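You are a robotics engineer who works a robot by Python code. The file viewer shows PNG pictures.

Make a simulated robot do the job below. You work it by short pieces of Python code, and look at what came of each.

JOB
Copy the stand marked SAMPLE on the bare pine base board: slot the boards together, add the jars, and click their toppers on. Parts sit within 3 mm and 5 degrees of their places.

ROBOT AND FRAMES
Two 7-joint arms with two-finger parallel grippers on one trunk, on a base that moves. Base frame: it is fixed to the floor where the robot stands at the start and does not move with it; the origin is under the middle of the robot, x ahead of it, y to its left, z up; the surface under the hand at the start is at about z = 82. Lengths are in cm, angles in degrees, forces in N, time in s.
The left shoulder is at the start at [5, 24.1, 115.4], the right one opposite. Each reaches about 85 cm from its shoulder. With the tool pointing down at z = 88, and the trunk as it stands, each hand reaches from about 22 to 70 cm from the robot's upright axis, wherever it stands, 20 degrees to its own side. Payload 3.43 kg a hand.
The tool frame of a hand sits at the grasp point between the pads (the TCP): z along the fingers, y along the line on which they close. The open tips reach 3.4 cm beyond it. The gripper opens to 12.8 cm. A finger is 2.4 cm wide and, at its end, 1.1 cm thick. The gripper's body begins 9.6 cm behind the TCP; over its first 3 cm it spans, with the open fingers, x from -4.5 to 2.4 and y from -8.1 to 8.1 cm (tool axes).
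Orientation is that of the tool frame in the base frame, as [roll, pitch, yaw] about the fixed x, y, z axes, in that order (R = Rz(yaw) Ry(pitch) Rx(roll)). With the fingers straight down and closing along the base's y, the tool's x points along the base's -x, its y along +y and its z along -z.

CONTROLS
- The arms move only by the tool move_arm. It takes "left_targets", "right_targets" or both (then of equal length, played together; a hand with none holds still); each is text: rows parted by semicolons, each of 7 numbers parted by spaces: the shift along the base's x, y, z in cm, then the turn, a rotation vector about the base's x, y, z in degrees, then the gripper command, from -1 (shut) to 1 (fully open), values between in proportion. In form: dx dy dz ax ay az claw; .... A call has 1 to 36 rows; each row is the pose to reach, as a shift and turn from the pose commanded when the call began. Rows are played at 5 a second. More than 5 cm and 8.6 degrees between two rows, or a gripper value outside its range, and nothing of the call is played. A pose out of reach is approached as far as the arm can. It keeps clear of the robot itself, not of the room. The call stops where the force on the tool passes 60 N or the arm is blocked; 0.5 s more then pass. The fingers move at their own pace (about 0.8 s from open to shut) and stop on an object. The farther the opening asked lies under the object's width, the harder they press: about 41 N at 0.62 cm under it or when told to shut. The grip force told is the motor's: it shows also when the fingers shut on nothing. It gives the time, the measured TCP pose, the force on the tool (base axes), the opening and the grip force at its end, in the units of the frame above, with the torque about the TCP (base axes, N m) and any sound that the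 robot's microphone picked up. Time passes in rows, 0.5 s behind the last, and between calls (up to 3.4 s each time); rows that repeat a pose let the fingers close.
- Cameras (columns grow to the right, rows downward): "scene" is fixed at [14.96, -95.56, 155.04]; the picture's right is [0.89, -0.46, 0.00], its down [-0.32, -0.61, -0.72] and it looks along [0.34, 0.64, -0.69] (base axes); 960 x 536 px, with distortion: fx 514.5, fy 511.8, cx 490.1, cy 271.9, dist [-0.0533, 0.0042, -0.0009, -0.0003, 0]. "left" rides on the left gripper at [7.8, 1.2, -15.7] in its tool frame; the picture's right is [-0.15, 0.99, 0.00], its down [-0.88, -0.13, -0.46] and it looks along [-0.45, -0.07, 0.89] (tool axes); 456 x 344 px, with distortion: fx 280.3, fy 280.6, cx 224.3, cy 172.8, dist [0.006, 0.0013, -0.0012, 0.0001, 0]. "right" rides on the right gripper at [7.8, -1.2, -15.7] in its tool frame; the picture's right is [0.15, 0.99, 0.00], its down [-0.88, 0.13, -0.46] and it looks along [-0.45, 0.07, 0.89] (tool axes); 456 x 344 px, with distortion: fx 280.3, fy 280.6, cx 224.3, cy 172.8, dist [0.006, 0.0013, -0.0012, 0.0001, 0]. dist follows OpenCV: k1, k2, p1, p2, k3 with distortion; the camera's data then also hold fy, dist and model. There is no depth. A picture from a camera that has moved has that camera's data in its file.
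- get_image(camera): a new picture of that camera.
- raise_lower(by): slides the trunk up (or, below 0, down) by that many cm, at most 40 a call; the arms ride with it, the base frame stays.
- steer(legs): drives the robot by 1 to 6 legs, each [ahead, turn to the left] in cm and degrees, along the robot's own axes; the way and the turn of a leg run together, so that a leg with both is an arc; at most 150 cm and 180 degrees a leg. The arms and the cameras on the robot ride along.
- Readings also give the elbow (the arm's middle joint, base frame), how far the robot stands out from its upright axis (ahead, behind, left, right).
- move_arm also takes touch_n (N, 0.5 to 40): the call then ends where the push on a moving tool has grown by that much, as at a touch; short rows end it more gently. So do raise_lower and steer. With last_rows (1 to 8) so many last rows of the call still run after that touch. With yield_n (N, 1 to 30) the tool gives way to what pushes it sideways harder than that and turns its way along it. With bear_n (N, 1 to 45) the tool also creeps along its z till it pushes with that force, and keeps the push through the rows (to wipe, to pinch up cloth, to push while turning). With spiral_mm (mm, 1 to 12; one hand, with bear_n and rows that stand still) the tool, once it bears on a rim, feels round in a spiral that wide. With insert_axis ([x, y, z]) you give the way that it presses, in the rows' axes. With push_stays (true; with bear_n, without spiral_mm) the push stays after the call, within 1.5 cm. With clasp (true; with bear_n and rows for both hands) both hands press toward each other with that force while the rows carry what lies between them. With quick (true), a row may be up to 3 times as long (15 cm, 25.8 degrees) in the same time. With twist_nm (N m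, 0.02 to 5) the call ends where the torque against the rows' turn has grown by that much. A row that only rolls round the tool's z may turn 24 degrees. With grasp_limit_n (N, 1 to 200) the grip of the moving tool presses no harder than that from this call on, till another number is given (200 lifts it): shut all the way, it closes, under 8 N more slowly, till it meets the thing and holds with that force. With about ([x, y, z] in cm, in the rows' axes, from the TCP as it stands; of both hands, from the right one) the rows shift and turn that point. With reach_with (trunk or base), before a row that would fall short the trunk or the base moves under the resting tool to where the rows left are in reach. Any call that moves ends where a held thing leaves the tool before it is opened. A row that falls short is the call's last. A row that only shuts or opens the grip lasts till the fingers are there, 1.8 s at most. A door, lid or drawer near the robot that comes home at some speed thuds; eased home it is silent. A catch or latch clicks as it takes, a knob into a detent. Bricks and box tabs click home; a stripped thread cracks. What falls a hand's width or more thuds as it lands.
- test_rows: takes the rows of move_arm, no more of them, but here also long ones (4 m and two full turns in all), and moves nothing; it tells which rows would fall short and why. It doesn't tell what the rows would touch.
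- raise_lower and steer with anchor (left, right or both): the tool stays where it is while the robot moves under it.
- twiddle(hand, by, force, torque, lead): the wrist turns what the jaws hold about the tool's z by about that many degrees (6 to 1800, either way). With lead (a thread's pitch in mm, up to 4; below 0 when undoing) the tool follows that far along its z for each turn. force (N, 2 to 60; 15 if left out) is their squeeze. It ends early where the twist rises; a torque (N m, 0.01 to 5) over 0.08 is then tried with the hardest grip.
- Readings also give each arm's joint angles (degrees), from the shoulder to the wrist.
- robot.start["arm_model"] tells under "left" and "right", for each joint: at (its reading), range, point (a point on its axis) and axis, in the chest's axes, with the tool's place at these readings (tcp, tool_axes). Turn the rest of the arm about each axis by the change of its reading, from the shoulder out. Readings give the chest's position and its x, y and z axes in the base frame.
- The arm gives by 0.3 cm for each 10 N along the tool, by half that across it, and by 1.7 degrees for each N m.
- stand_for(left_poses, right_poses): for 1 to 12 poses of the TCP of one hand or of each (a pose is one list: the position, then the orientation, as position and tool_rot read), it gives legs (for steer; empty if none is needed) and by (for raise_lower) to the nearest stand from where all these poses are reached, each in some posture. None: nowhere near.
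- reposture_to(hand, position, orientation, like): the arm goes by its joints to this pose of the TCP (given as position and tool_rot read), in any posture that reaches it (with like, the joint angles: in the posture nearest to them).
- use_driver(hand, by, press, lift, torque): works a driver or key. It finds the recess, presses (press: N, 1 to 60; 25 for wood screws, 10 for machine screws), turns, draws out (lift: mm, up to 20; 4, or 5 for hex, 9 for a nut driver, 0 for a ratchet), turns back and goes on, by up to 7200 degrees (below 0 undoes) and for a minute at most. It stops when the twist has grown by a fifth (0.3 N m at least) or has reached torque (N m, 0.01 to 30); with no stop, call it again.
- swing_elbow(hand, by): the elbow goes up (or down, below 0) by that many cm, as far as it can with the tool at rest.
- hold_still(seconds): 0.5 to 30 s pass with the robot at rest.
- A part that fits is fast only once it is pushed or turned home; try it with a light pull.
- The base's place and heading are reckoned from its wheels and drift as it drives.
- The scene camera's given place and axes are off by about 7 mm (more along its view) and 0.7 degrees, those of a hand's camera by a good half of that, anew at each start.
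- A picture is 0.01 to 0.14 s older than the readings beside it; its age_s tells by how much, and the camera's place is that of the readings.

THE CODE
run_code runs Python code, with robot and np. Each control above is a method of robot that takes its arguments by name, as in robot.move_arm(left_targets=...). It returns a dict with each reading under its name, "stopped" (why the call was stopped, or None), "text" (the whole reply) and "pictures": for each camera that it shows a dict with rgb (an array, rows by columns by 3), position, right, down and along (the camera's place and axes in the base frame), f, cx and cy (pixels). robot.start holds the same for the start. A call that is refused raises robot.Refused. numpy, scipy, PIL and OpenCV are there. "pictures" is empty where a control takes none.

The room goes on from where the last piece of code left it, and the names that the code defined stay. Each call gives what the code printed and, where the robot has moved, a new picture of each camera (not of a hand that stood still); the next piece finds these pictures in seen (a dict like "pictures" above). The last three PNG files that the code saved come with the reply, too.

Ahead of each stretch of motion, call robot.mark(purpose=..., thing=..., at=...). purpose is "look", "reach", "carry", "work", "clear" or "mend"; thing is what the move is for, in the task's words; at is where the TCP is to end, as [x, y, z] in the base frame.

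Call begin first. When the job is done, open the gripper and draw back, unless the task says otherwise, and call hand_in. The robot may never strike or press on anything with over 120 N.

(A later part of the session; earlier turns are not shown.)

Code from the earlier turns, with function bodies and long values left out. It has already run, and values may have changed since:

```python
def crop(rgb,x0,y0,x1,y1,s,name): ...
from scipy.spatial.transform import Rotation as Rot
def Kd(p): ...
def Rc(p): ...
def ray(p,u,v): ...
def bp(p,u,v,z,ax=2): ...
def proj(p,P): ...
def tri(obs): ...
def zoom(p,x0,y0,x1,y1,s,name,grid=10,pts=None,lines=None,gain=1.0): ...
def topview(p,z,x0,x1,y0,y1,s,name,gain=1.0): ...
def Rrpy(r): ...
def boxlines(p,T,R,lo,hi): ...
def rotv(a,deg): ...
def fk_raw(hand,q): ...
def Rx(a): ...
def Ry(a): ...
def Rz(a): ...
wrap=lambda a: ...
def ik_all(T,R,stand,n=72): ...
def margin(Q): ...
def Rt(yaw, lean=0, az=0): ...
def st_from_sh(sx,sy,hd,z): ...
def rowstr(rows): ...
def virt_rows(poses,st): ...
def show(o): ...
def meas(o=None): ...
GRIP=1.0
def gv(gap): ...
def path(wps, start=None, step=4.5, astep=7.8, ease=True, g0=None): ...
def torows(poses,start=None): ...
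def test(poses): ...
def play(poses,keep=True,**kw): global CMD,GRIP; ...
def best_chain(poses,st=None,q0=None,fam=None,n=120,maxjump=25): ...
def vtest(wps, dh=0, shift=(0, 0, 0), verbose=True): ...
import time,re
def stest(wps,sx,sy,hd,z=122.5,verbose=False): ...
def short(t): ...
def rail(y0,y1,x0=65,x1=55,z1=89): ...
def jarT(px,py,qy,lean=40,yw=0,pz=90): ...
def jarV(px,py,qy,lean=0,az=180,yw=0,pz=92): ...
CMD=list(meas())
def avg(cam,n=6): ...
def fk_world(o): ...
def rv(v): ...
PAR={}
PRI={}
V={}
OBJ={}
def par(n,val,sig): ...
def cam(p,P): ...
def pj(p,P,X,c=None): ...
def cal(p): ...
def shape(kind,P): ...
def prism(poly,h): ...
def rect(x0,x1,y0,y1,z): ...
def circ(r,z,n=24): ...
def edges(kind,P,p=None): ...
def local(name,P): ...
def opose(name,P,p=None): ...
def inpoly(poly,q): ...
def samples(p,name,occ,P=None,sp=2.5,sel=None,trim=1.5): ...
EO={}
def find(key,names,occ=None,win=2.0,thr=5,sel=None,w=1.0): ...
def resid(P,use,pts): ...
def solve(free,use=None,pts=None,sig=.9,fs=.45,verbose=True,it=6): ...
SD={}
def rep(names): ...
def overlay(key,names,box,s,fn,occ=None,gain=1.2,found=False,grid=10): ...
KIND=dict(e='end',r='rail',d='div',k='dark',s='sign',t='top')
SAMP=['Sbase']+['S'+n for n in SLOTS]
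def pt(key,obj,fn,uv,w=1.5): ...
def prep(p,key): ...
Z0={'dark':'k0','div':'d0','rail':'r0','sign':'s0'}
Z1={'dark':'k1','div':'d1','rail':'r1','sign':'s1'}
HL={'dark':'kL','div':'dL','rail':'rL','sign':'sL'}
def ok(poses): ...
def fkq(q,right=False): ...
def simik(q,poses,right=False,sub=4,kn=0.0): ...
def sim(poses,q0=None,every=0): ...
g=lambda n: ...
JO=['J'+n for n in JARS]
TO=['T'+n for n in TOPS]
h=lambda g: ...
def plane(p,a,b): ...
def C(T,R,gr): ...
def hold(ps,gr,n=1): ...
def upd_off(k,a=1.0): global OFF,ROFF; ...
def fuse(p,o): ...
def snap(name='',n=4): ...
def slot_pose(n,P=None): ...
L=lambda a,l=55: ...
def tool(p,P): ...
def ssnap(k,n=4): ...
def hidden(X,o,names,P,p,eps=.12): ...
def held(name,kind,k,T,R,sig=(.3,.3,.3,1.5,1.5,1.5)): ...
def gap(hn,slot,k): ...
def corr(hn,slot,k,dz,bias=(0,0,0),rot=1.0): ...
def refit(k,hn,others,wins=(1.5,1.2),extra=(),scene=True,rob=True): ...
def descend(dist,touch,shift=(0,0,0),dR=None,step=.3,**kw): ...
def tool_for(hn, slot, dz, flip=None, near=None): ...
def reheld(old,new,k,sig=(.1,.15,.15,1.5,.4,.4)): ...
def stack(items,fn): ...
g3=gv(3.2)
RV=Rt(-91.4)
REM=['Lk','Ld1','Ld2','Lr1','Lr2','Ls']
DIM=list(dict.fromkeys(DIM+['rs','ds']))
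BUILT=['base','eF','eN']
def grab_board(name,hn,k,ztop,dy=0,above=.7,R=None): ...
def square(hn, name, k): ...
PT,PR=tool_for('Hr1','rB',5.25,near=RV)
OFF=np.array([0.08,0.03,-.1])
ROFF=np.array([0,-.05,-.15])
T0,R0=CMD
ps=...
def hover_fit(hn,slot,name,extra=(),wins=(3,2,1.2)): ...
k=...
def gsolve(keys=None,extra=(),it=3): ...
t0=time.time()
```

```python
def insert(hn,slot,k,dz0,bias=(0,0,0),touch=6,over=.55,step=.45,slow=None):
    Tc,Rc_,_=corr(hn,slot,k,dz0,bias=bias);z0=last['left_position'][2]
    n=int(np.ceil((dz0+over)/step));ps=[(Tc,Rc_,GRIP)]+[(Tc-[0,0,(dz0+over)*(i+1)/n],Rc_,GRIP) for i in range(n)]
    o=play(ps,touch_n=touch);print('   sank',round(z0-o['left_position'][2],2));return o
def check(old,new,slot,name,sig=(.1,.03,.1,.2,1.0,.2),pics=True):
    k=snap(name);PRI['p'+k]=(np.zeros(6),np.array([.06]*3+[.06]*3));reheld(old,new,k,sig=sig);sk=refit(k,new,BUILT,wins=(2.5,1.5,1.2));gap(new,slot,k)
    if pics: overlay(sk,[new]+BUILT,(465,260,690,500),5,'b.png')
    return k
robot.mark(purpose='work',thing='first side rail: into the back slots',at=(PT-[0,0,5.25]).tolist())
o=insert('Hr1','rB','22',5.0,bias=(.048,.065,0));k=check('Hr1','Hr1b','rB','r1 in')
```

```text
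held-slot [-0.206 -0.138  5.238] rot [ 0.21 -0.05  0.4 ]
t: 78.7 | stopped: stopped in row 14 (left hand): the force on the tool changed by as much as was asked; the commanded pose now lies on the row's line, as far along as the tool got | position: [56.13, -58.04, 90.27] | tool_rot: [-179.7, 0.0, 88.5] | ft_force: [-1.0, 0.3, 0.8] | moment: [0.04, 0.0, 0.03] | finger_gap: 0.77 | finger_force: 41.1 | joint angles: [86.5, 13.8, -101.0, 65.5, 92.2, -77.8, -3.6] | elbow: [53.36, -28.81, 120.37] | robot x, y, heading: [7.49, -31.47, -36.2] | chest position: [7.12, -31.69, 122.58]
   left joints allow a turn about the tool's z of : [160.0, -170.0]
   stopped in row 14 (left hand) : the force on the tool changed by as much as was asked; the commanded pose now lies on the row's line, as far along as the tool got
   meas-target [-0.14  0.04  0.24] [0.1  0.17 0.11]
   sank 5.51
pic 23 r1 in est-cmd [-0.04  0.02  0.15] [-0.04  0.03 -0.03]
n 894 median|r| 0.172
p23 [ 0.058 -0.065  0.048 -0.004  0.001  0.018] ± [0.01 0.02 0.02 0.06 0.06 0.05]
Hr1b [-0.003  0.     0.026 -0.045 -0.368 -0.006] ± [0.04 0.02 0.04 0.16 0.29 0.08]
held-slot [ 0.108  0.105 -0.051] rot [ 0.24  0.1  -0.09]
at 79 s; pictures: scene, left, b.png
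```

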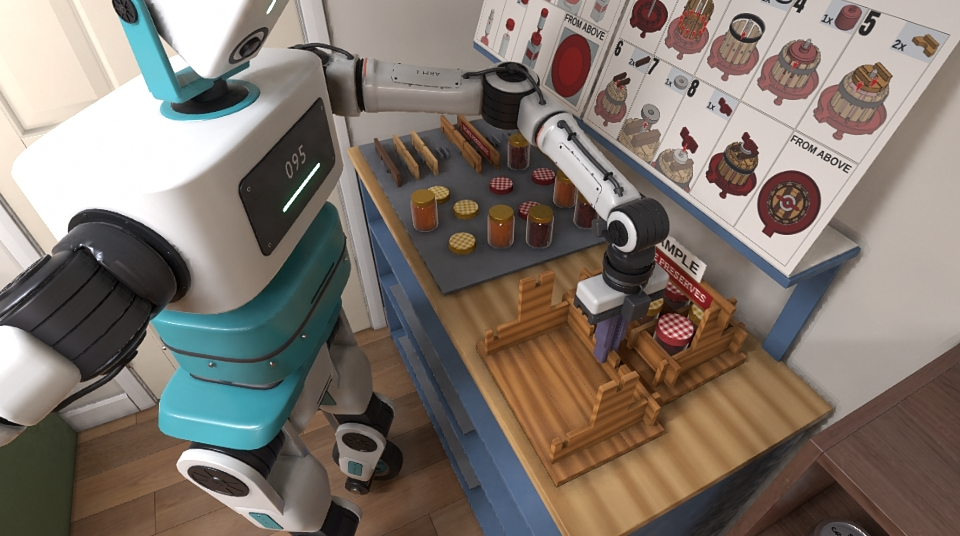

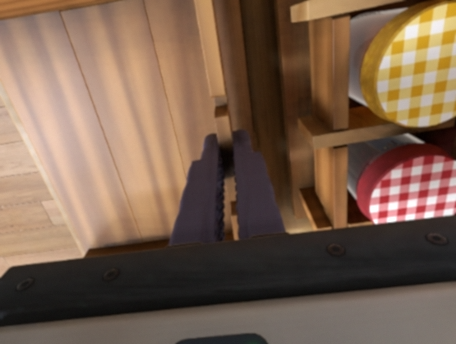

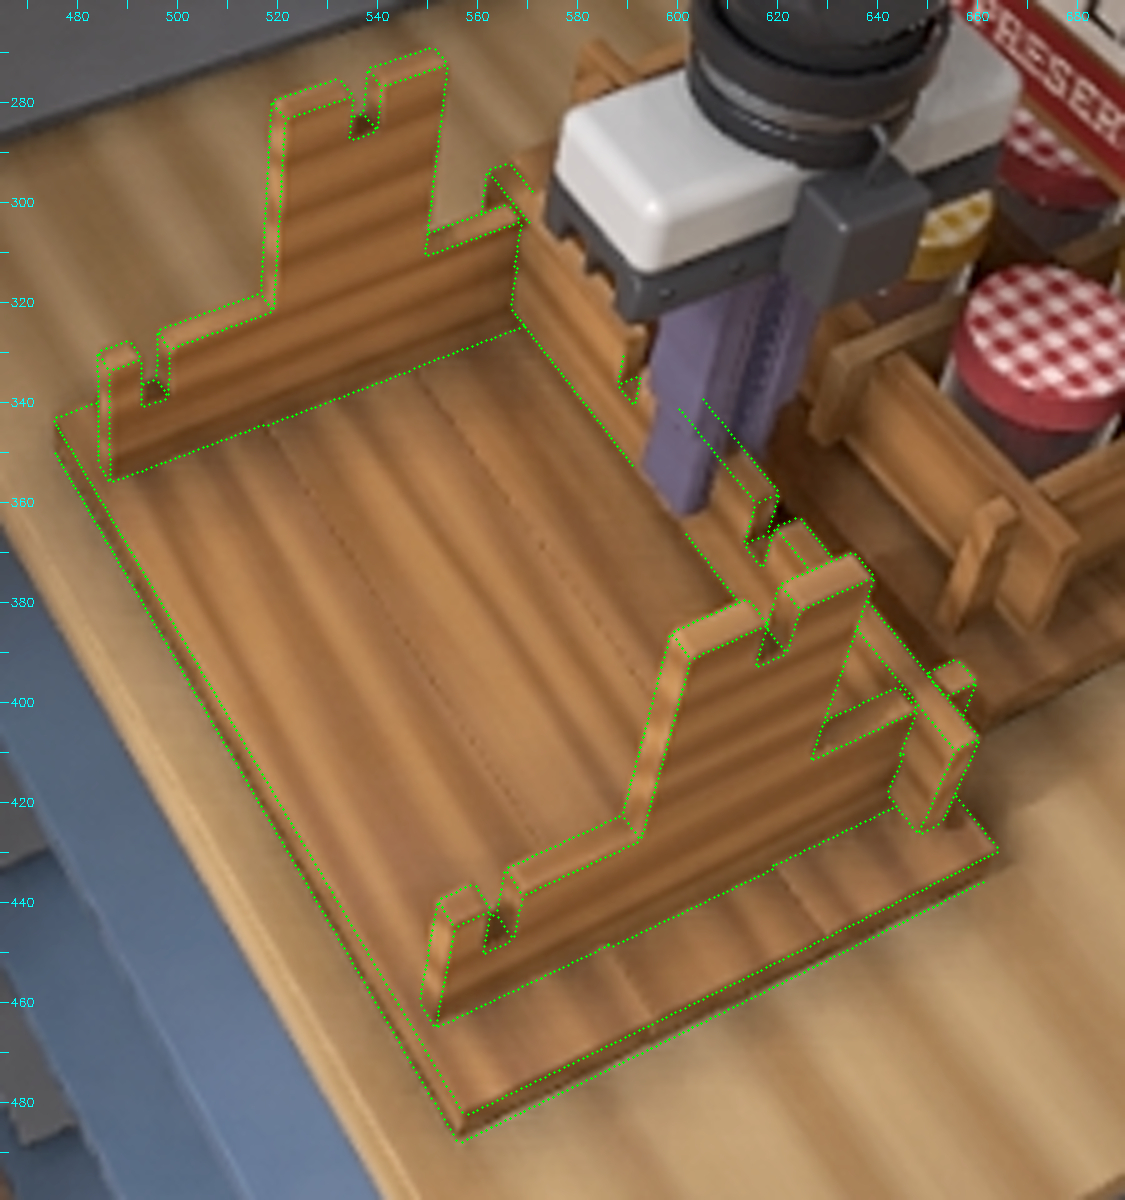

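```python
p=cal(V['s23']);T,R=tool(V['23'],PAR)
def ring(p,T,R,r,z,n=40,cx=0):
    a=np.linspace(0,2*np.pi,n+1);uv=proj(p,T+np.c_[cx+r*np.cos(a),r*np.sin(a),np.full(n+1,z)]@R.T);return list(zip(uv[:-1],uv[1:]))
L_=boxlines(p,T,R,[-2.3,-6.0,-13.8],[2.3,6.0,-9.6])+ring(p,T,R,3.3,-15)+ring(p,T,R,3.5,-18)
zoom(p,560,180,700,340,7,'a.png',lines=L_,gain=1.6);zoom(p,560,180,700,340,7,'b.png',gain=1.6)
```

```text
at 79 s; pictures: a.png, b.png
```

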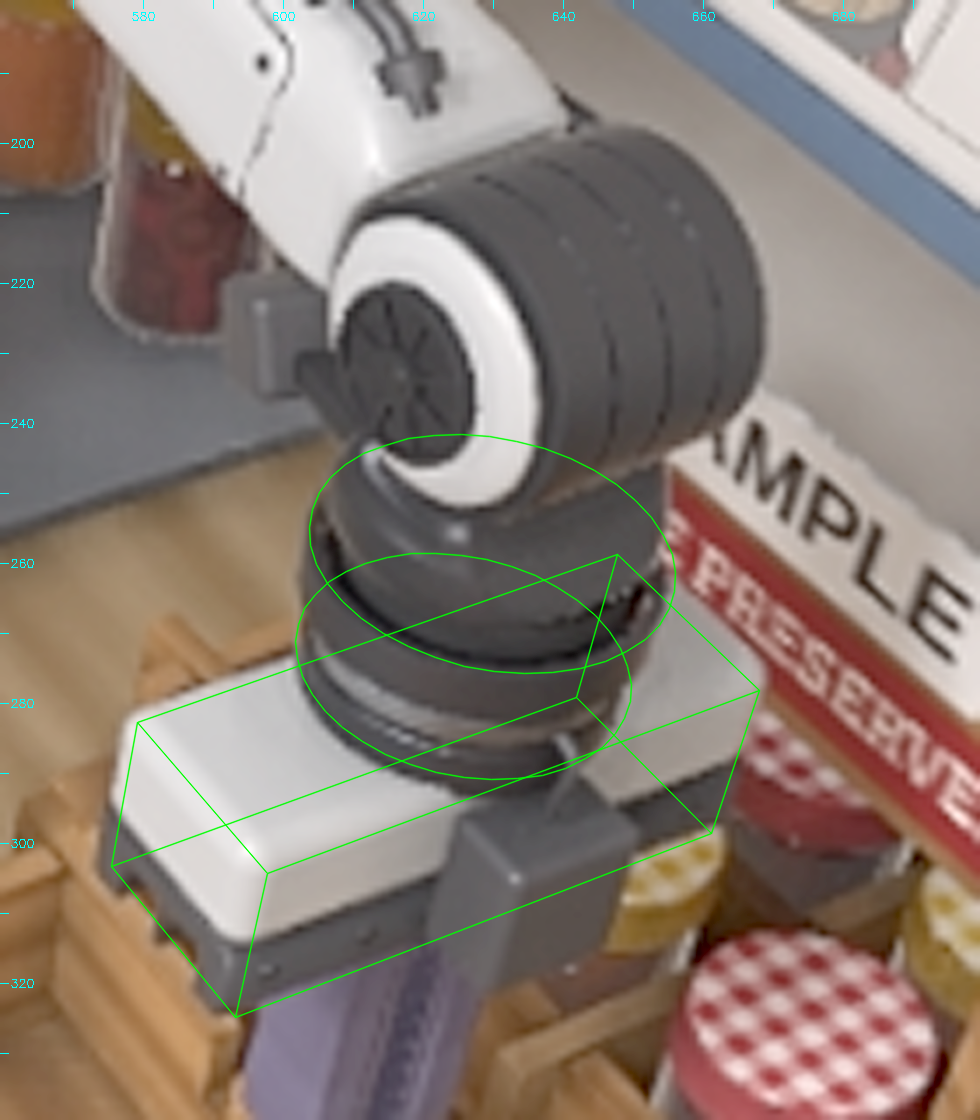

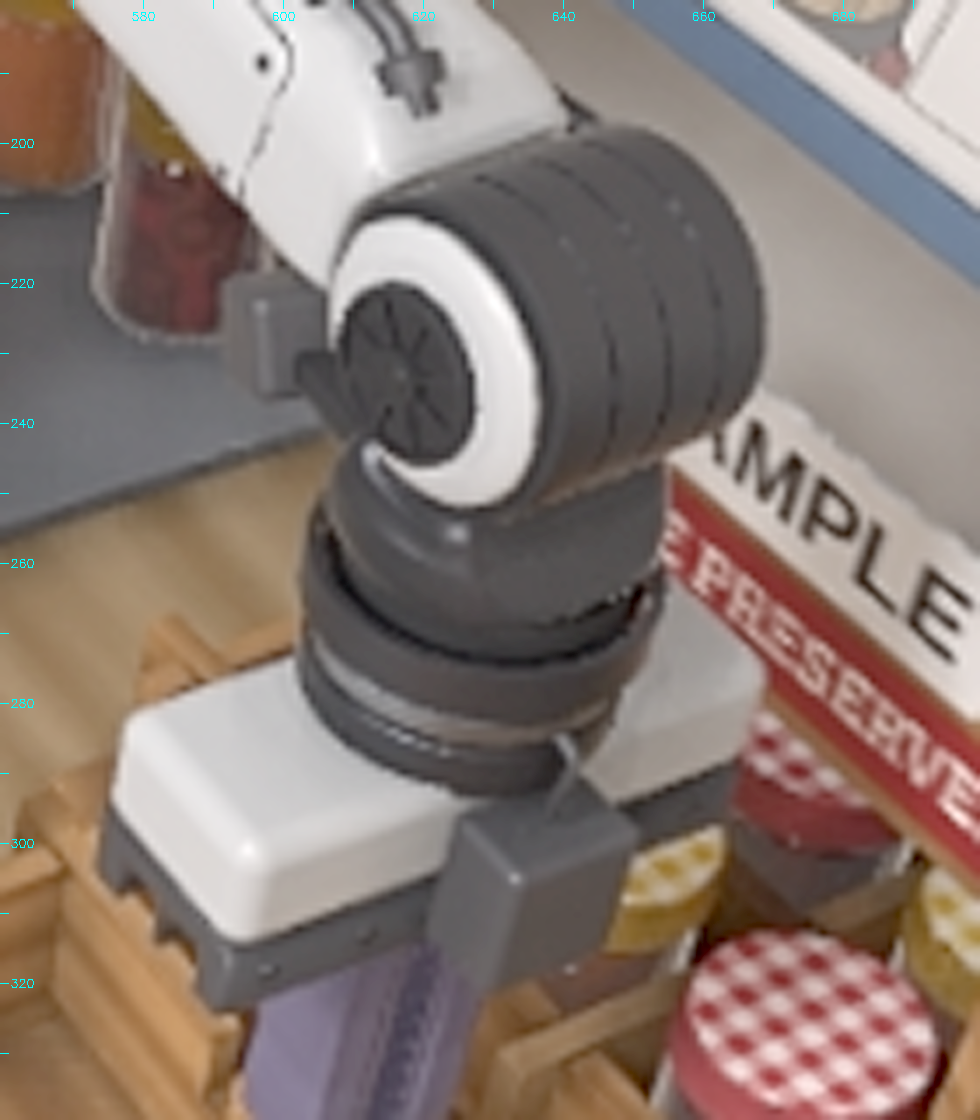

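```python
def built(n,kind=None):
    OBJ[n]=dict(kind=KIND[n[0]],mode='w',pose='base',slot=n,adj='A'+n);par('A'+n,np.zeros(6),[.1,.1,.1,.7,.3,.3]);BUILT.append(n)
def release(thing,gp=3.2,up=7.5,vec=None):
    T0,R0=CMD;v=np.array([0,0,1.]) if vec is None else np.array(vec)
    ps=[(T0,R0,gv(gp))]+path([(T0+v*up,R0,gv(gp))],g0=gv(gp),step=4,ease=False)
    robot.mark(purpose='clear',thing=thing,at=ps[-1][0].tolist());return play(ps)
release('first side rail');built('rB')
e=PAR['Lr2'];RV=Rt(e[5]-180);OFF=np.array([-.03,-.05,0]);ROFF=np.array([.07,-.03,.08])
w=[([57.5,-40,99.5],RV,g3),([60,-12,99],RV,g3),([63,11,96],RV,g3),C([e[0],e[1],93.3],RV,g3)]
ps=path(w);sim(ps)
if ok(ps):
    robot.mark(purpose='reach',thing='second side rail',at=[e[0],e[1],88.4])
    o=play(ps);k=snap('r2 pre');sk=ssnap(k)
    for win in(2.5,1.2):
        find(k,REM,occ=REM+JO,win=win,thr=4);find(sk,BUILT,win=win);solve(['p'+k,'ArB'],use=[u for u in EO if u[0] in(k,sk)],it=4)
    rep(['p'+k,'ArB']);overlay(k,REM,(20,0,400,250),3,'a.png',gain=1.5)
```

```text
t: 80.8 | stopped: None | position: [56.31, -58.1, 97.99] | tool_rot: [-179.7, 0.0, 88.5] | ft_force: [0.0, 0.1, -0.3] | moment: [-0.03, 0.02, -0.01] | finger_gap: 3.18 | finger_force: 0.1 | joint angles: [92.6, 14.7, -96.5, 67.2, 94.9, -85.5, -3.3] | elbow: [53.75, -28.41, 123.48] | robot x, y, heading: [7.49, -31.47, -36.2] | chest position: [7.14, -31.7, 122.59]
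   left joints allow a turn about the tool's z of : [160.0, -180.0]
   meas-target [ 0.18 -0.06  0.22] [0. 0. 0.]
SIM n 19 err 0.0 margins [70. 31. 42. 24. 69. 22. 73.] end [  99.  110. -105.   66.   89.  -83.  -99.] elbow xmax 56.0 zmin 120.0 maxstep 11.0
TEST 19 every row is in reach
t: 85.1 | stopped: None | position: [65.26, 19.69, 93.46] | tool_rot: [179.9, 0.2, 88.2] | ft_force: [-0.4, 0.3, -0.1] | moment: [0.04, -0.01, -0.01] | finger_gap: 3.18 | finger_force: 0.0 | joint angles: [98.9, 110.5, -103.8, 66.6, 89.5, -83.7, -99.1] | elbow: [35.83, 13.78, 120.68] | robot x, y, heading: [7.49, -31.47, -36.2] | chest position: [7.14, -31.69, 122.4]
   left joints allow a turn about the tool's z of : [70.0, -270.0]
   meas-target [-0.21  0.06  0.16] [-0.13 -0.12 -0.16]
pic 24 r2 pre est-cmd [-0.31  0.08  0.26] [-0.13 -0.17 -0.15]
n 1733 median|r| 0.236
n 1610 median|r| 0.169
p24 [ 0.015  0.011 -0.05  -0.034 -0.005 -0.027] ± [0.01 0.02 0.01 0.05 0.04 0.03]
ArB [ 0.014 -0.071  0.038 -0.099 -0.099 -0.207] ± [0.05 0.05 0.08 0.41 0.24 0.16]
at 85 s; pictures: scene, left, a.png
```

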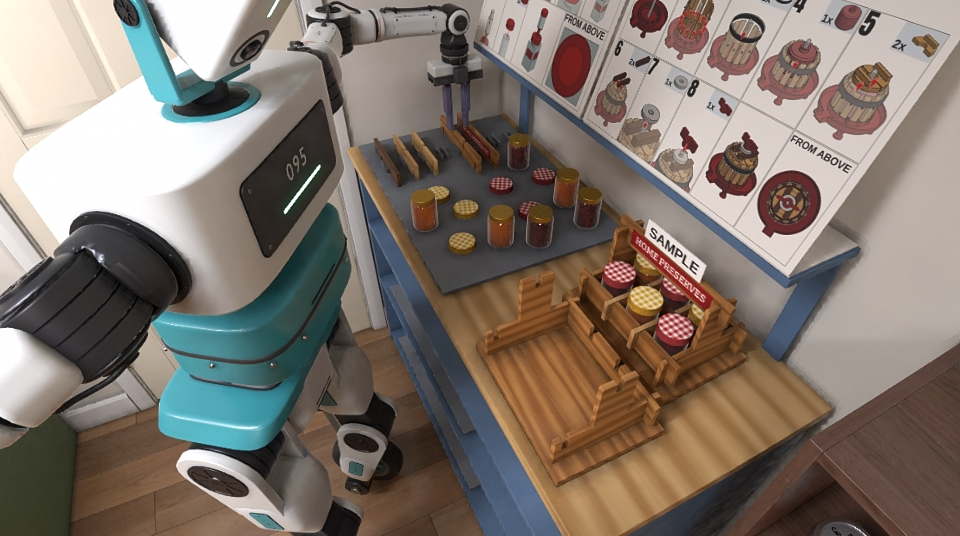

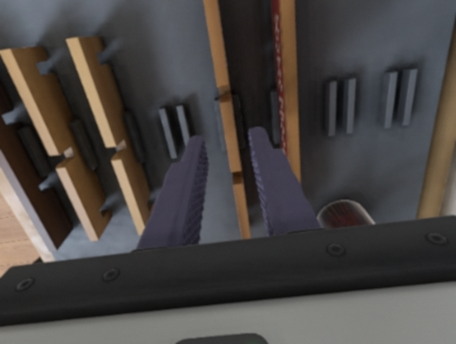

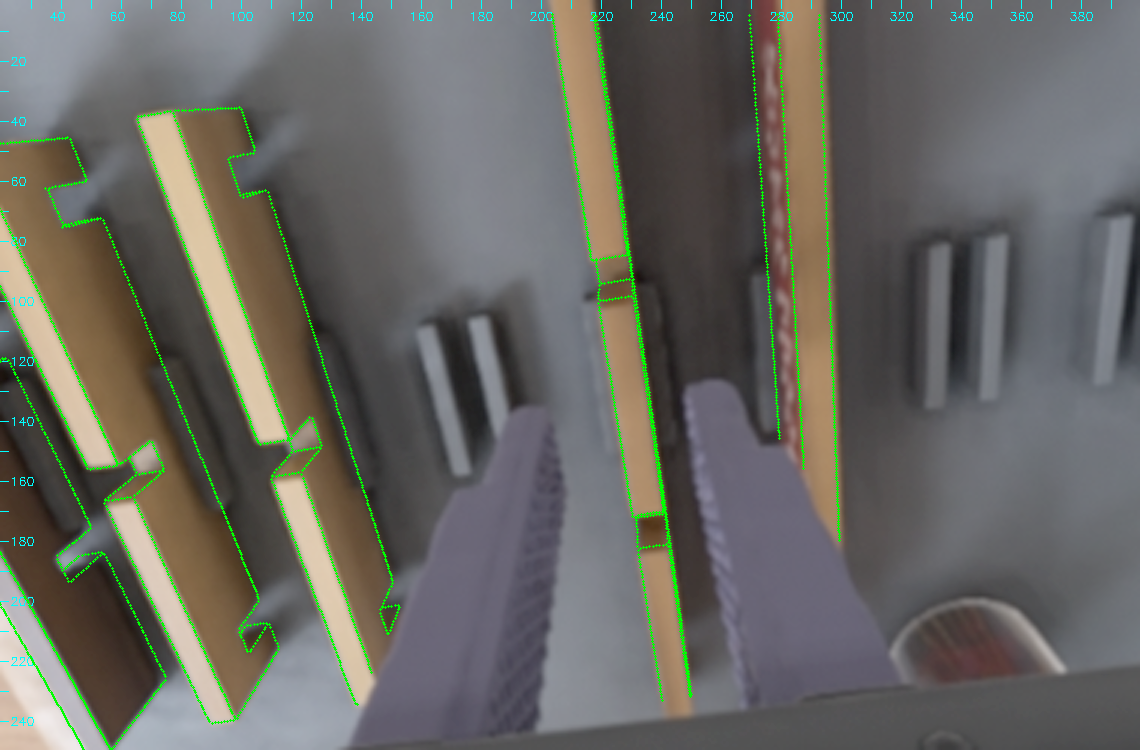

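```python
def grab_board(name,hn,k,ztop,dy=0,above=.7,R=None):
    e=PAR[name];Rg=Rt(e[5]-180) if R is None else R;G=e[:3]+Rz(e[5])@np.array([dy,0,ztop+above]);upd_off(k,.8)
    ps=path([C(G+[0,0,3.6],Rg,GRIP),C(G,Rg,GRIP)],step=3);ps+=hold(ps[-1],-1)
    if not ok(ps): return
    o=play(ps);k2=snap(name+' gripped');REM.remove(name);OBJ[hn]=dict(kind=OBJ[name]['kind'],mode='held',pose=hn)
    for win in(3,1.2):
        find(k2,REM,occ=REM+JO,win=win,thr=4)
        use=[u for u in EO if u[0]==k2]
        if use: solve(['p'+k2],use=use,it=4,verbose=False)
    square(hn,name,k2);rep(['p'+k2]);return k2
k=grab_board('Lr2','Hr2','24',PAR['r1'][0])
PT,PR=tool_for('Hr2','rF',5.25,near=RV);print(PT)
OFF=np.array([0.0,-0.05,0.05]);ROFF=np.array([.1,0,0])
T0,R0=CMD
ps=path([(T0+[0,0,2.0],R0,-1)],step=1.2,ease=False)
ps+=path([(T0+[-2.5,0,6.5],R0,-1),([60.5,10,99],R0,-1),([58.5,-12,102],R0,-1),([55,-32,105.6],PR,-1),([46,-52,105.6],PR,-1),(PT+[0,0.5,7.5],PR,-1),(PT+[0,0,3],PR,-1),C(PT+[.048,.065,0],PR,-1)],start=ps[-1][:2])
sim(ps)
if abs(last['left_finger_gap']-.8)<.15 and ok(ps):
    robot.mark(purpose='carry',thing='second side rail',at=(PT-[0,0,5.25]).tolist())
    o=play(ps);k=hover_fit('Hr2','rF','r2 hover')
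```

```text
TEST 4 every row is in reach
t: 87.2 | stopped: None | position: [65.52, 19.64, 88.51] | tool_rot: [-179.7, 0.0, 88.4] | ft_force: [-2.4, 0.8, -0.3] | moment: [-0.09, 0.11, 0.02] | finger_gap: 0.79 | finger_force: 40.9 | joint angles: [103.0, 107.7, -117.6, 62.6, 93.6, -74.9, -100.1] | elbow: [37.28, 13.25, 120.01] | robot x, y, heading: [7.49, -31.47, -36.2] | chest position: [7.15, -31.73, 122.47]
   left joints allow a turn about the tool's z of : [70.0, -270.0]
   meas-target [-0.17  0.12  0.31] [-0.11  0.15 -0.17]
pic 25 Lr2 gripped est-cmd [-0.2   0.15  0.25] [-0.14  0.06 -0.17]
Hr2 [ 0.062  0.011 -0.017 -0.001  0.07   0.061] ± [0.04 0.02 0.08 0.15 0.28 0.09]
p25 [-0.022  0.001 -0.143 -0.064 -0.001  0.036] ± [0.01 0.01 0.01 0.05 0.05 0.04]
[ 41.46  -57.676  95.699]
SIM n 25 err 0.0 margins [68. 27. 32. 21. 64. 17. 73.] end [ 92.  11. -98.  92.  91. -83.  25.] elbow xmax 56.0 zmin 120.0 maxstep 11.0
TEST 25 every row is in reach
t: 92.8 | stopped: None | position: [41.63, -57.41, 96.14] | tool_rot: [-180.0, 0.1, 88.4] | ft_force: [0.1, -0.3, -0.5] | moment: [-0.02, 0.0, 0.01] | finger_gap: 0.79 | finger_force: 40.9 | joint angles: [92.0, 11.8, -97.2, 91.7, 91.8, -83.1, 24.2] | elbow: [53.13, -29.7, 123.12] | robot x, y, heading: [7.49, -31.47, -36.2] | chest position: [7.33, -31.71, 122.38]
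   left joints allow a turn about the tool's z of : [190.0, -150.0]
   meas-target [0.12 0.15 0.49] [ 0.03  0.   -0.16]
pic 26 r2 hover est-cmd [0.17 0.1  0.48] [ 0.05 -0.   -0.17]
n 1162 median|r| 0.165
p26 [-0.026 -0.112  0.009  0.006  0.033 -0.02 ] ± [0.02 0.02 0.03 0.05 0.05 0.04]
Hr2 [ 0.014  0.006 -0.077 -0.099  0.118  0.085] ± [0.03 0.01 0.04 0.11 0.23 0.06]
held-slot [0.19  0.054 5.633] rot [-0.1  -0.07 -0.16]
at 93 s; pictures: scene, left, a.png, b.png
```

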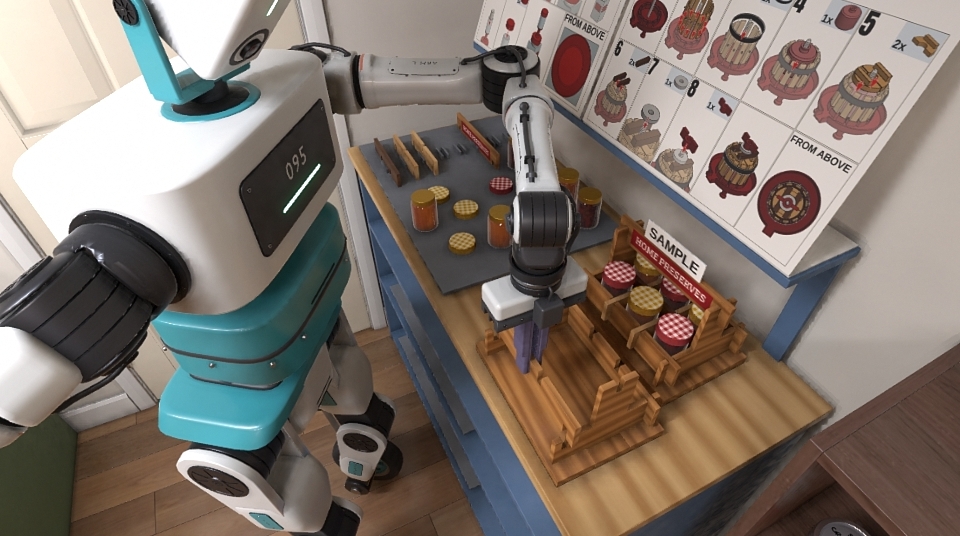

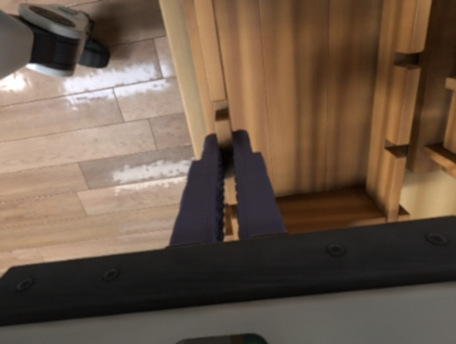

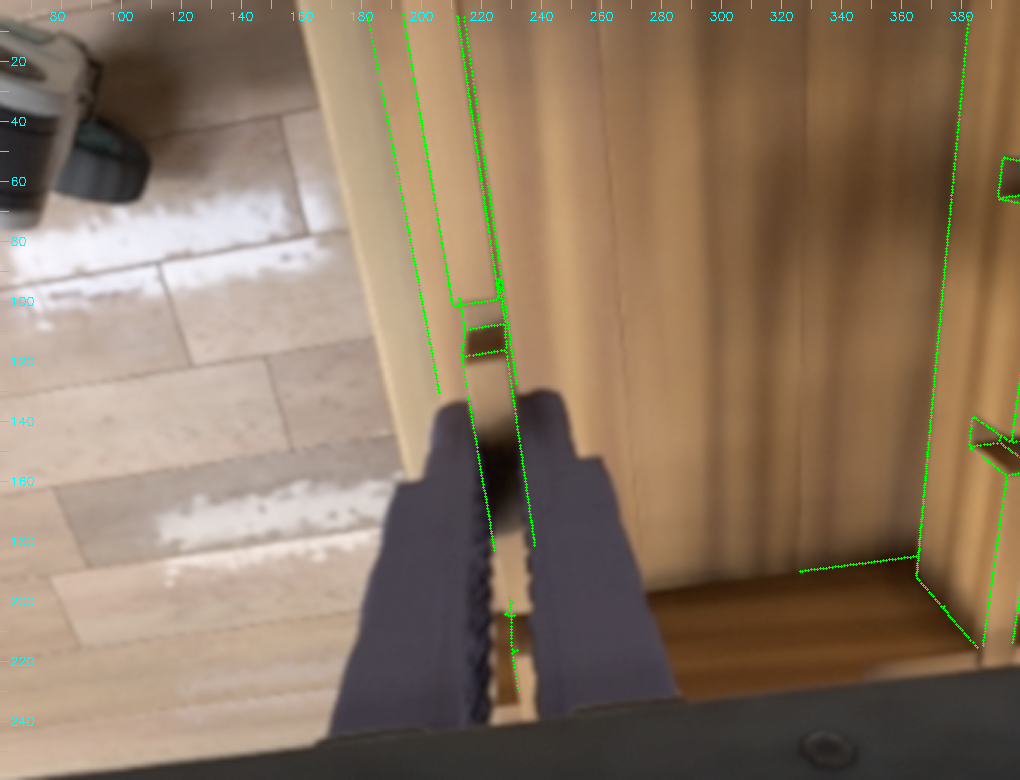

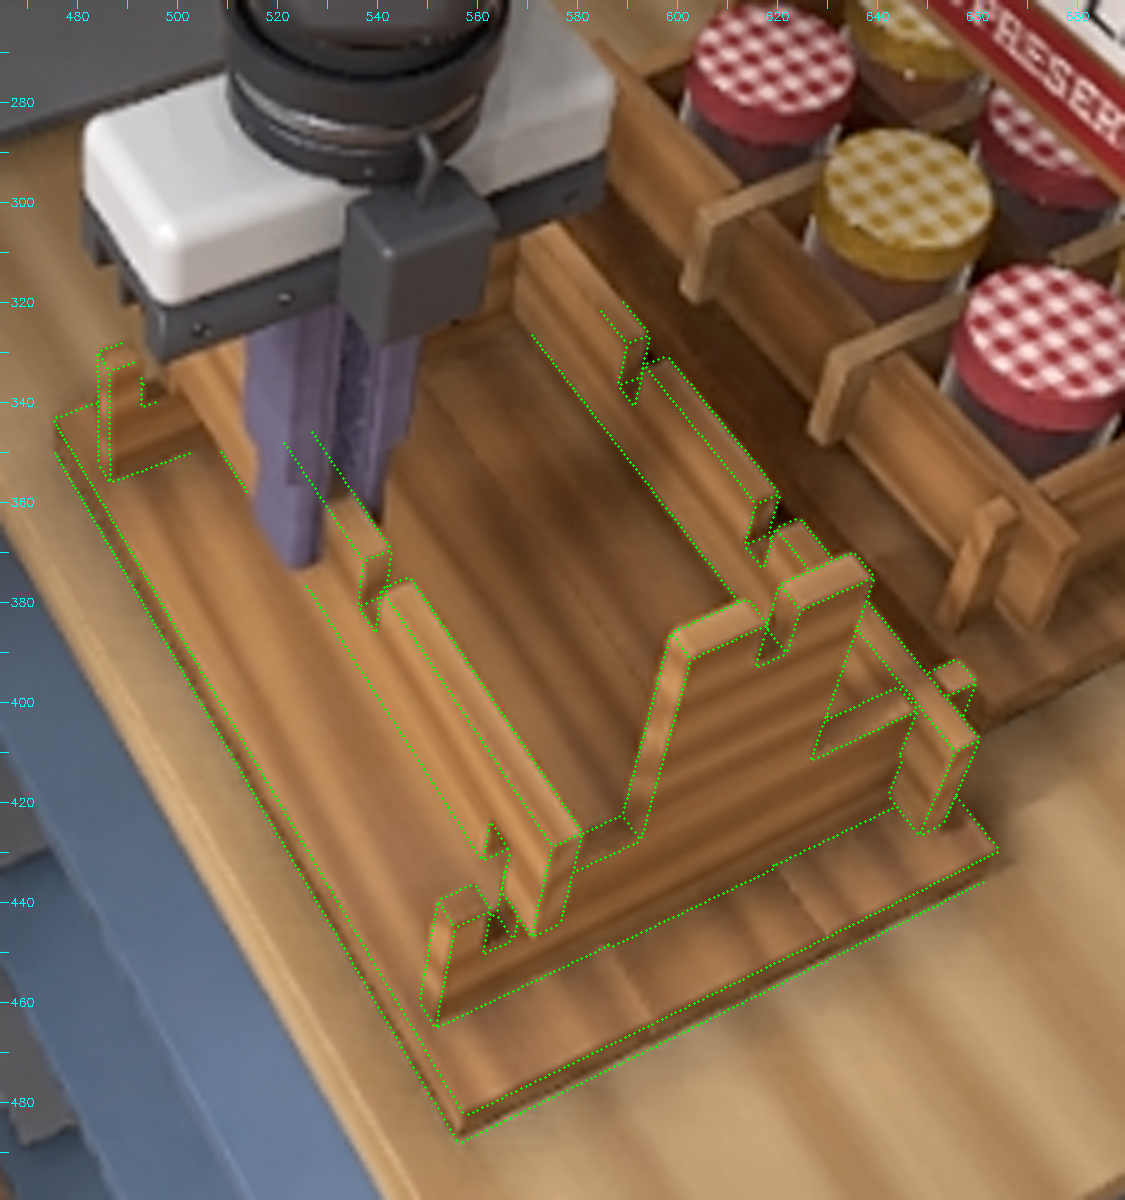

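```python
robot.mark(purpose='work',thing='second side rail: into the front slots',at=(PT-[0,0,5.25]).tolist())
o=insert('Hr2','rF',k,5.1,bias=(.05,.06,0));k=check('Hr2','Hr2b','rF','r2 in')
```

```text
held-slot [0.19  0.054 5.633] rot [-0.1  -0.07 -0.16]
t: 96.1 | stopped: stopped in row 14 (left hand): the force on the tool changed by as much as was asked; the commanded pose now lies on the row's line, as far along as the tool got | position: [41.63, -57.52, 90.39] | tool_rot: [-180.0, -0.1, 88.7] | ft_force: [-0.2, 0.5, 0.4] | moment: [0.04, -0.03, -0.03] | finger_gap: 0.79 | finger_force: 41.3 | joint angles: [86.9, 10.6, -101.5, 89.6, 86.9, -77.9, 24.6] | elbow: [52.26, -30.45, 120.53] | robot x, y, heading: [7.49, -31.47, -36.2] | chest position: [7.2, -31.71, 122.47]
   left joints allow a turn about the tool's z of : [190.0, -150.0]
   stopped in row 14 (left hand) : the force on the tool changed by as much as was asked; the commanded pose now lies on the row's line, as far along as the tool got
   meas-target [0.25 0.05 0.92] [ 0.14 -0.07 -0.02]
   sank 5.75
pic 27 r2 in est-cmd [-0.03 -0.01  0.06] [-0.1  -0.05  0.07]
n 784 median|r| 0.2
p27 [-0.085 -0.082 -0.011  0.027  0.023 -0.029] ± [0.02 0.02 0.03 0.06 0.06 0.05]
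Hr2b [-0.048 -0.005 -0.033 -0.089  0.506 -0.003] ± [0.05 0.02 0.05 0.14 0.42 0.08]
held-slot [ 0.062 -0.027 -0.102] rot [-0.5  -0.2   0.21]
at 96 s; pictures: scene, left, b.png
```

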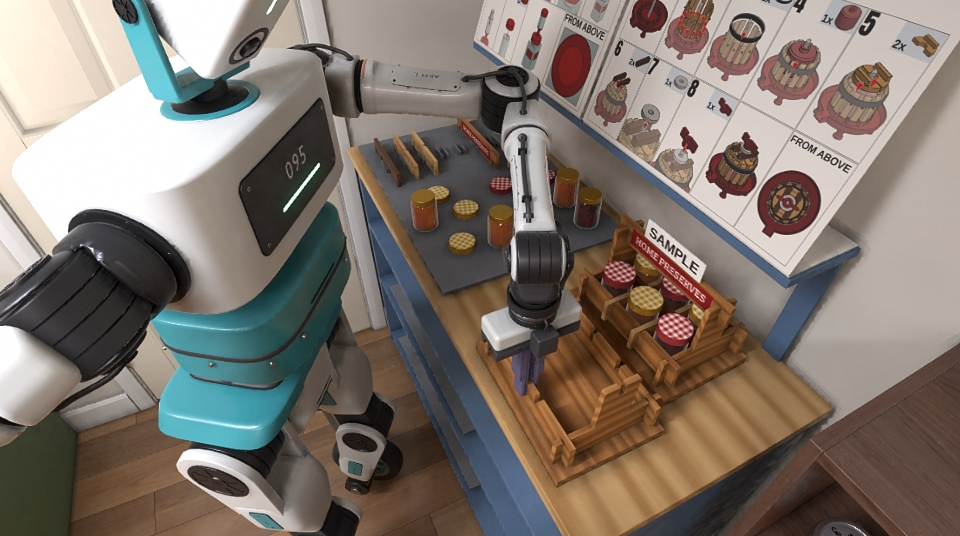

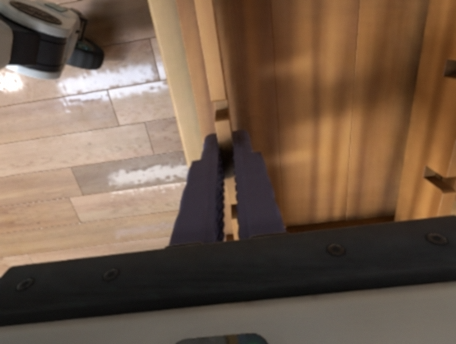

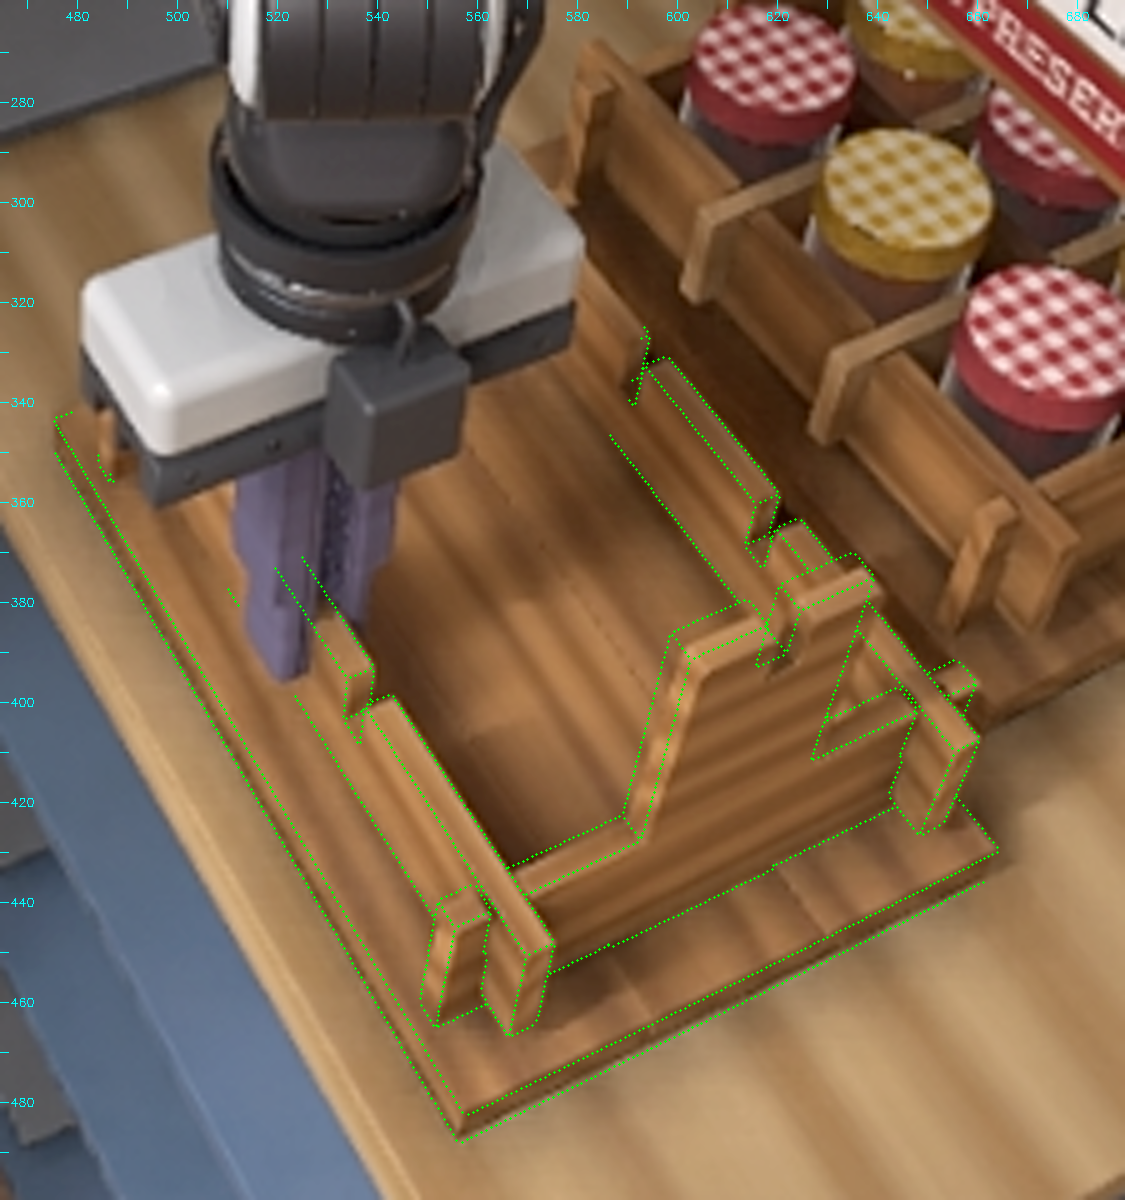

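```python
def grid(lo,hi,s=.6):
    ax=[np.linspace(a,b,max(2,int(np.ceil((b-a)/s))+1)) for a,b in zip(lo,hi)];G=np.stack(np.meshgrid(*ax,indexing='ij'),-1).reshape(-1,3)
    return G[(np.isclose(G,lo)|np.isclose(G,hi)).any(1)]
def cyl(r,z0,z1,s=.8):
    a=np.linspace(0,2*np.pi,24,endpoint=False);return np.array([[r*np.cos(t),r*np.sin(t),z] for z in np.linspace(z0,z1,int(abs(z1-z0)/s)+2) for t in a])
BODY=np.vstack([grid([-2.4,-6.4,-14],[2.4,6.4,-9.6],1),grid([-4.6,-1.3,-14],[-2.4,1.3,-9.6],1),cyl(3.6,-20.2,-14),cyl(4.9,-27,-20.2),grid([6,-.5,-18.5],[10,2.9,-14.3],1)])
def handpts(gp):
    f=np.vstack([grid([-1.2,gp/2,-1],[1.2,gp/2+1.1,3.4],.5),grid([-1.2,gp/2,-9.6],[1.2,gp/2+1.75,-1],.7)]);return np.vstack([f,f*[1,-1,1]])
def sdbox(x,lo,hi):
    c=(np.array(lo)+hi)/2;q=np.abs(x-c)-(np.array(hi)-c);return np.linalg.norm(np.maximum(q,0),axis=1)+np.minimum(q.max(1),0)
def sdobj(n,X):
    gg=lambda n:PAR[n][0]
    if n=='shelf':
        u=(X[:,2]-108.8);return np.minimum(sdbox(X,[73.0,-71.5,106.9],[90,26.5,109]),sdbox(X-np.c_[np.maximum(u,0)*.1,0*u,0*u],[73.0,-71.5,106.9],[90,26.5,160]))
    if n=='wall': return np.minimum(86.5-X[:,0],36.5-X[:,1])
    if n=='table': return sdbox(X,[36.5,-81,70],[88,36,82.4])
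    if n=='sample': return np.minimum(sdbox(X,[61.2,-68,80],[80.3,-39.6,92.3]),sdbox(X,[67.5,-67,80],[73.7,-40.6,104.5]))
    T,R=opose(n,PAR);x=(X-T)@R;k=OBJ[n]['kind'];h=gg('t')/2
    if k=='base': return sdbox(x,[-gg('BW'),-gg('BL'),-2],[gg('BW'),gg('BL'),0])
    if k=='end': return np.minimum(sdbox(x,[-gg('eL'),-h,0],[gg('eL'),h,gg('eh')]),sdbox(x,[-gg('pw'),-h,0],[gg('pw'),h,gg('ph')]))
    if k in('top','lid'):
        r=gg('tr') if k=='top' else 2.75;q=np.c_[np.hypot(x[:,0],x[:,1])-r,np.maximum(x[:,2],-OBJ[n].get('h',8.4)-x[:,2])];return np.linalg.norm(np.maximum(q,0),axis=1)+np.minimum(q.max(1),0)
    return sdbox(x,[-gg(HL[k]),-h,gg(Z0[k])],[gg(HL[k]),h,gg(Z1[k])])
def heldpts(hn):
    o=OBJ[hn];q=PAR[hn];t=o['T0']+o['R0']@q[:3];r=o['R0']@rv([q[3],q[4],0])@rv([0,0,q[5]]);k=o['kind'];gg=lambda n:PAR[n][0]
    if k in('top','lid'): return cyl(2.8 if k=='top' else 2.75,-o['h'],0,.5)@r.T+t
    return grid([-gg(HL[k]),-.45,gg(Z0[k])],[gg(HL[k]),.45,gg(Z1[k])],.5)@r.T+t
def clear(ps,hn=None,skip=(),gp=None,lim=1.5,start=None,i0=0):
    names=[n for n in BUILT+REM+JO+TO+['shelf','wall','table','sample'] if n not in skip];res={};prev=(start or CMD)
    for i,(T,R,gr) in enumerate(ps):
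        for a in(.33,.67,1):
            if i<i0: continue
            Ti=prev[0]+(T-prev[0])*a;Ri=rv(a*Rot.from_matrix(R@prev[1].T).as_rotvec(degrees=True))@prev[1]
            gq=gp if gp is not None else (last['left_finger_gap'] if gr==-1 else (gr+1)*6.4)
            parts={'fing':handpts(gq),'body':BODY}
            if hn: parts['held']=heldpts(hn)
            for pn,pp in parts.items():
                X=pp@Ri.T+Ti
                for n in names:
                    d=sdobj(n,X).min()
                    if d<res.get((pn,n),(lim,))[0]: res[(pn,n)]=(round(float(d),2),i)
        prev=(T,R)
    print('CLEAR',len(ps),res);return res
release('second side rail');built('rF')
def reach_board(name,thing,via,zh=93.3):
    global OFF,ROFF,RV
    e=PAR[name];RV=Rt(e[5]-180);OFF=np.array([-.1,.05,.1]);ROFF=np.zeros(3)
    ps=path(via+[C([e[0],e[1],zh],RV,g3)]);sim(ps);r=clear(ps)
    if min([v[0] for v in r.values()]+[9])<.6 or not ok(ps): return
    robot.mark(purpose='reach',thing=thing,at=[e[0],e[1],88.0])
    o=play(ps);k=snap(name+' pre');sk=ssnap(k);adj=[OBJ[n]['adj'] for n in BUILT if OBJ[n].get('adj')]
    for win in(2.5,1.5,1.2):
        find(k,REM,occ=REM+JO,win=win,thr=4);find(sk,BUILT,win=win);solve(['p'+k]+adj,use=[u for u in EO if u[0] in(k,sk)],it=3,verbose=win==1.2)
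    rep(['p'+k]+adj);overlay(sk,BUILT,(465,260,690,500),5,'b.png');return k
for n in('eF','eN'):
    # earlier pictures keep the lean that the end boards had then
    OBJ[n+'0']=dict(OBJ[n],adj='A'+n+'0');PAR['A'+n+'0']=PAR['A'+n].copy();PRI['A'+n+'0']=PRI['A'+n]
    for u in [u for u in EO if u[1]==n]:
        d=EO.pop(u)
        if u[0].lstrip('s')!='27': EO[(u[0],n+'0')]=d
PAR['AeF'][3]=1.3
R0=CMD[1]
k=reach_board('Ld2','first cross divider',[([45,-53,103.5],R0,g3),([52,-38,104],R0,g3),([57,-15,99],R0,g3),([56,10,96],R0,g3)])
```

```text
t: 97.6 | stopped: None | position: [41.37, -57.5, 97.91] | tool_rot: [-180.0, 0.0, 88.8] | ft_force: [0.7, -0.2, -0.4] | moment: [-0.02, -0.01, 0.0] | finger_gap: 3.2 | finger_force: 0.1 | joint angles: [93.0, 11.8, -95.3, 92.1, 92.8, -85.2, 24.9] | elbow: [52.58, -29.93, 123.89] | robot x, y, heading: [7.49, -31.47, -36.2] | chest position: [7.2, -31.72, 122.47]
   left joints allow a turn about the tool's z of : [190.0, -150.0]
   meas-target [-0.26  0.02  0.02] [-0.1  0.   0.1]
SIM n 20 err 0.0 margins [70. 17. 46. 18. 66. 22. 77.] end [  96.  130. -101.   89.   86.  -84.  -95.] elbow xmax 56.0 zmin 120.0 maxstep 9.0
CLEAR 20 {}
TEST 20 every row is in reach
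t: 102.0 | stopped: None | position: [55.07, 19.79, 93.31] | tool_rot: [-180.0, 0.2, 88.6] | ft_force: [0.1, -0.6, 0.1] | moment: [0.01, 0.01, 0.03] | finger_gap: 3.2 | finger_force: 0.0 | joint angles: [96.6, 129.9, -100.9, 89.1, 86.1, -84.2, -95.4] | elbow: [25.53, 15.96, 120.25] | robot x, y, heading: [7.49, -31.47, -36.2] | chest position: [7.09, -31.66, 122.7]
   left joints allow a turn about the tool's z of : [70.0, -270.0]
   meas-target [-0.23  0.    0.11] [-0.2   0.01  0.12]
pic 28 Ld2 pre est-cmd [-0.26  0.02  0.17] [-0.22  0.04  0.19]
n 1580 median|r| 0.155
p28 [-0.001 -0.061 -0.069 -0.054  0.007  0.06 ] ± [0.01 0.01 0.01 0.05 0.04 0.03]
AeF [ 0.031  0.036  0.008 -0.373  0.009 -0.099] ± [0.03 0.02 0.02 0.14 0.05 0.19]
AeN [ 0.058  0.009  0.008 -0.366  0.01   0.129] ± [0.03 0.03 0.02 0.24 0.05 0.27]
ArB [ 0.046 -0.054  0.045 -0.113 -0.05  -0.186] ± [0.05 0.05 0.08 0.41 0.24 0.16]
ArF [ 0.042 -0.055  0.025 -0.374  0.126  0.075] ± [0.06 0.04 0.09 0.36 0.26 0.13]
at 102 s; pictures: scene, left, b.png
```

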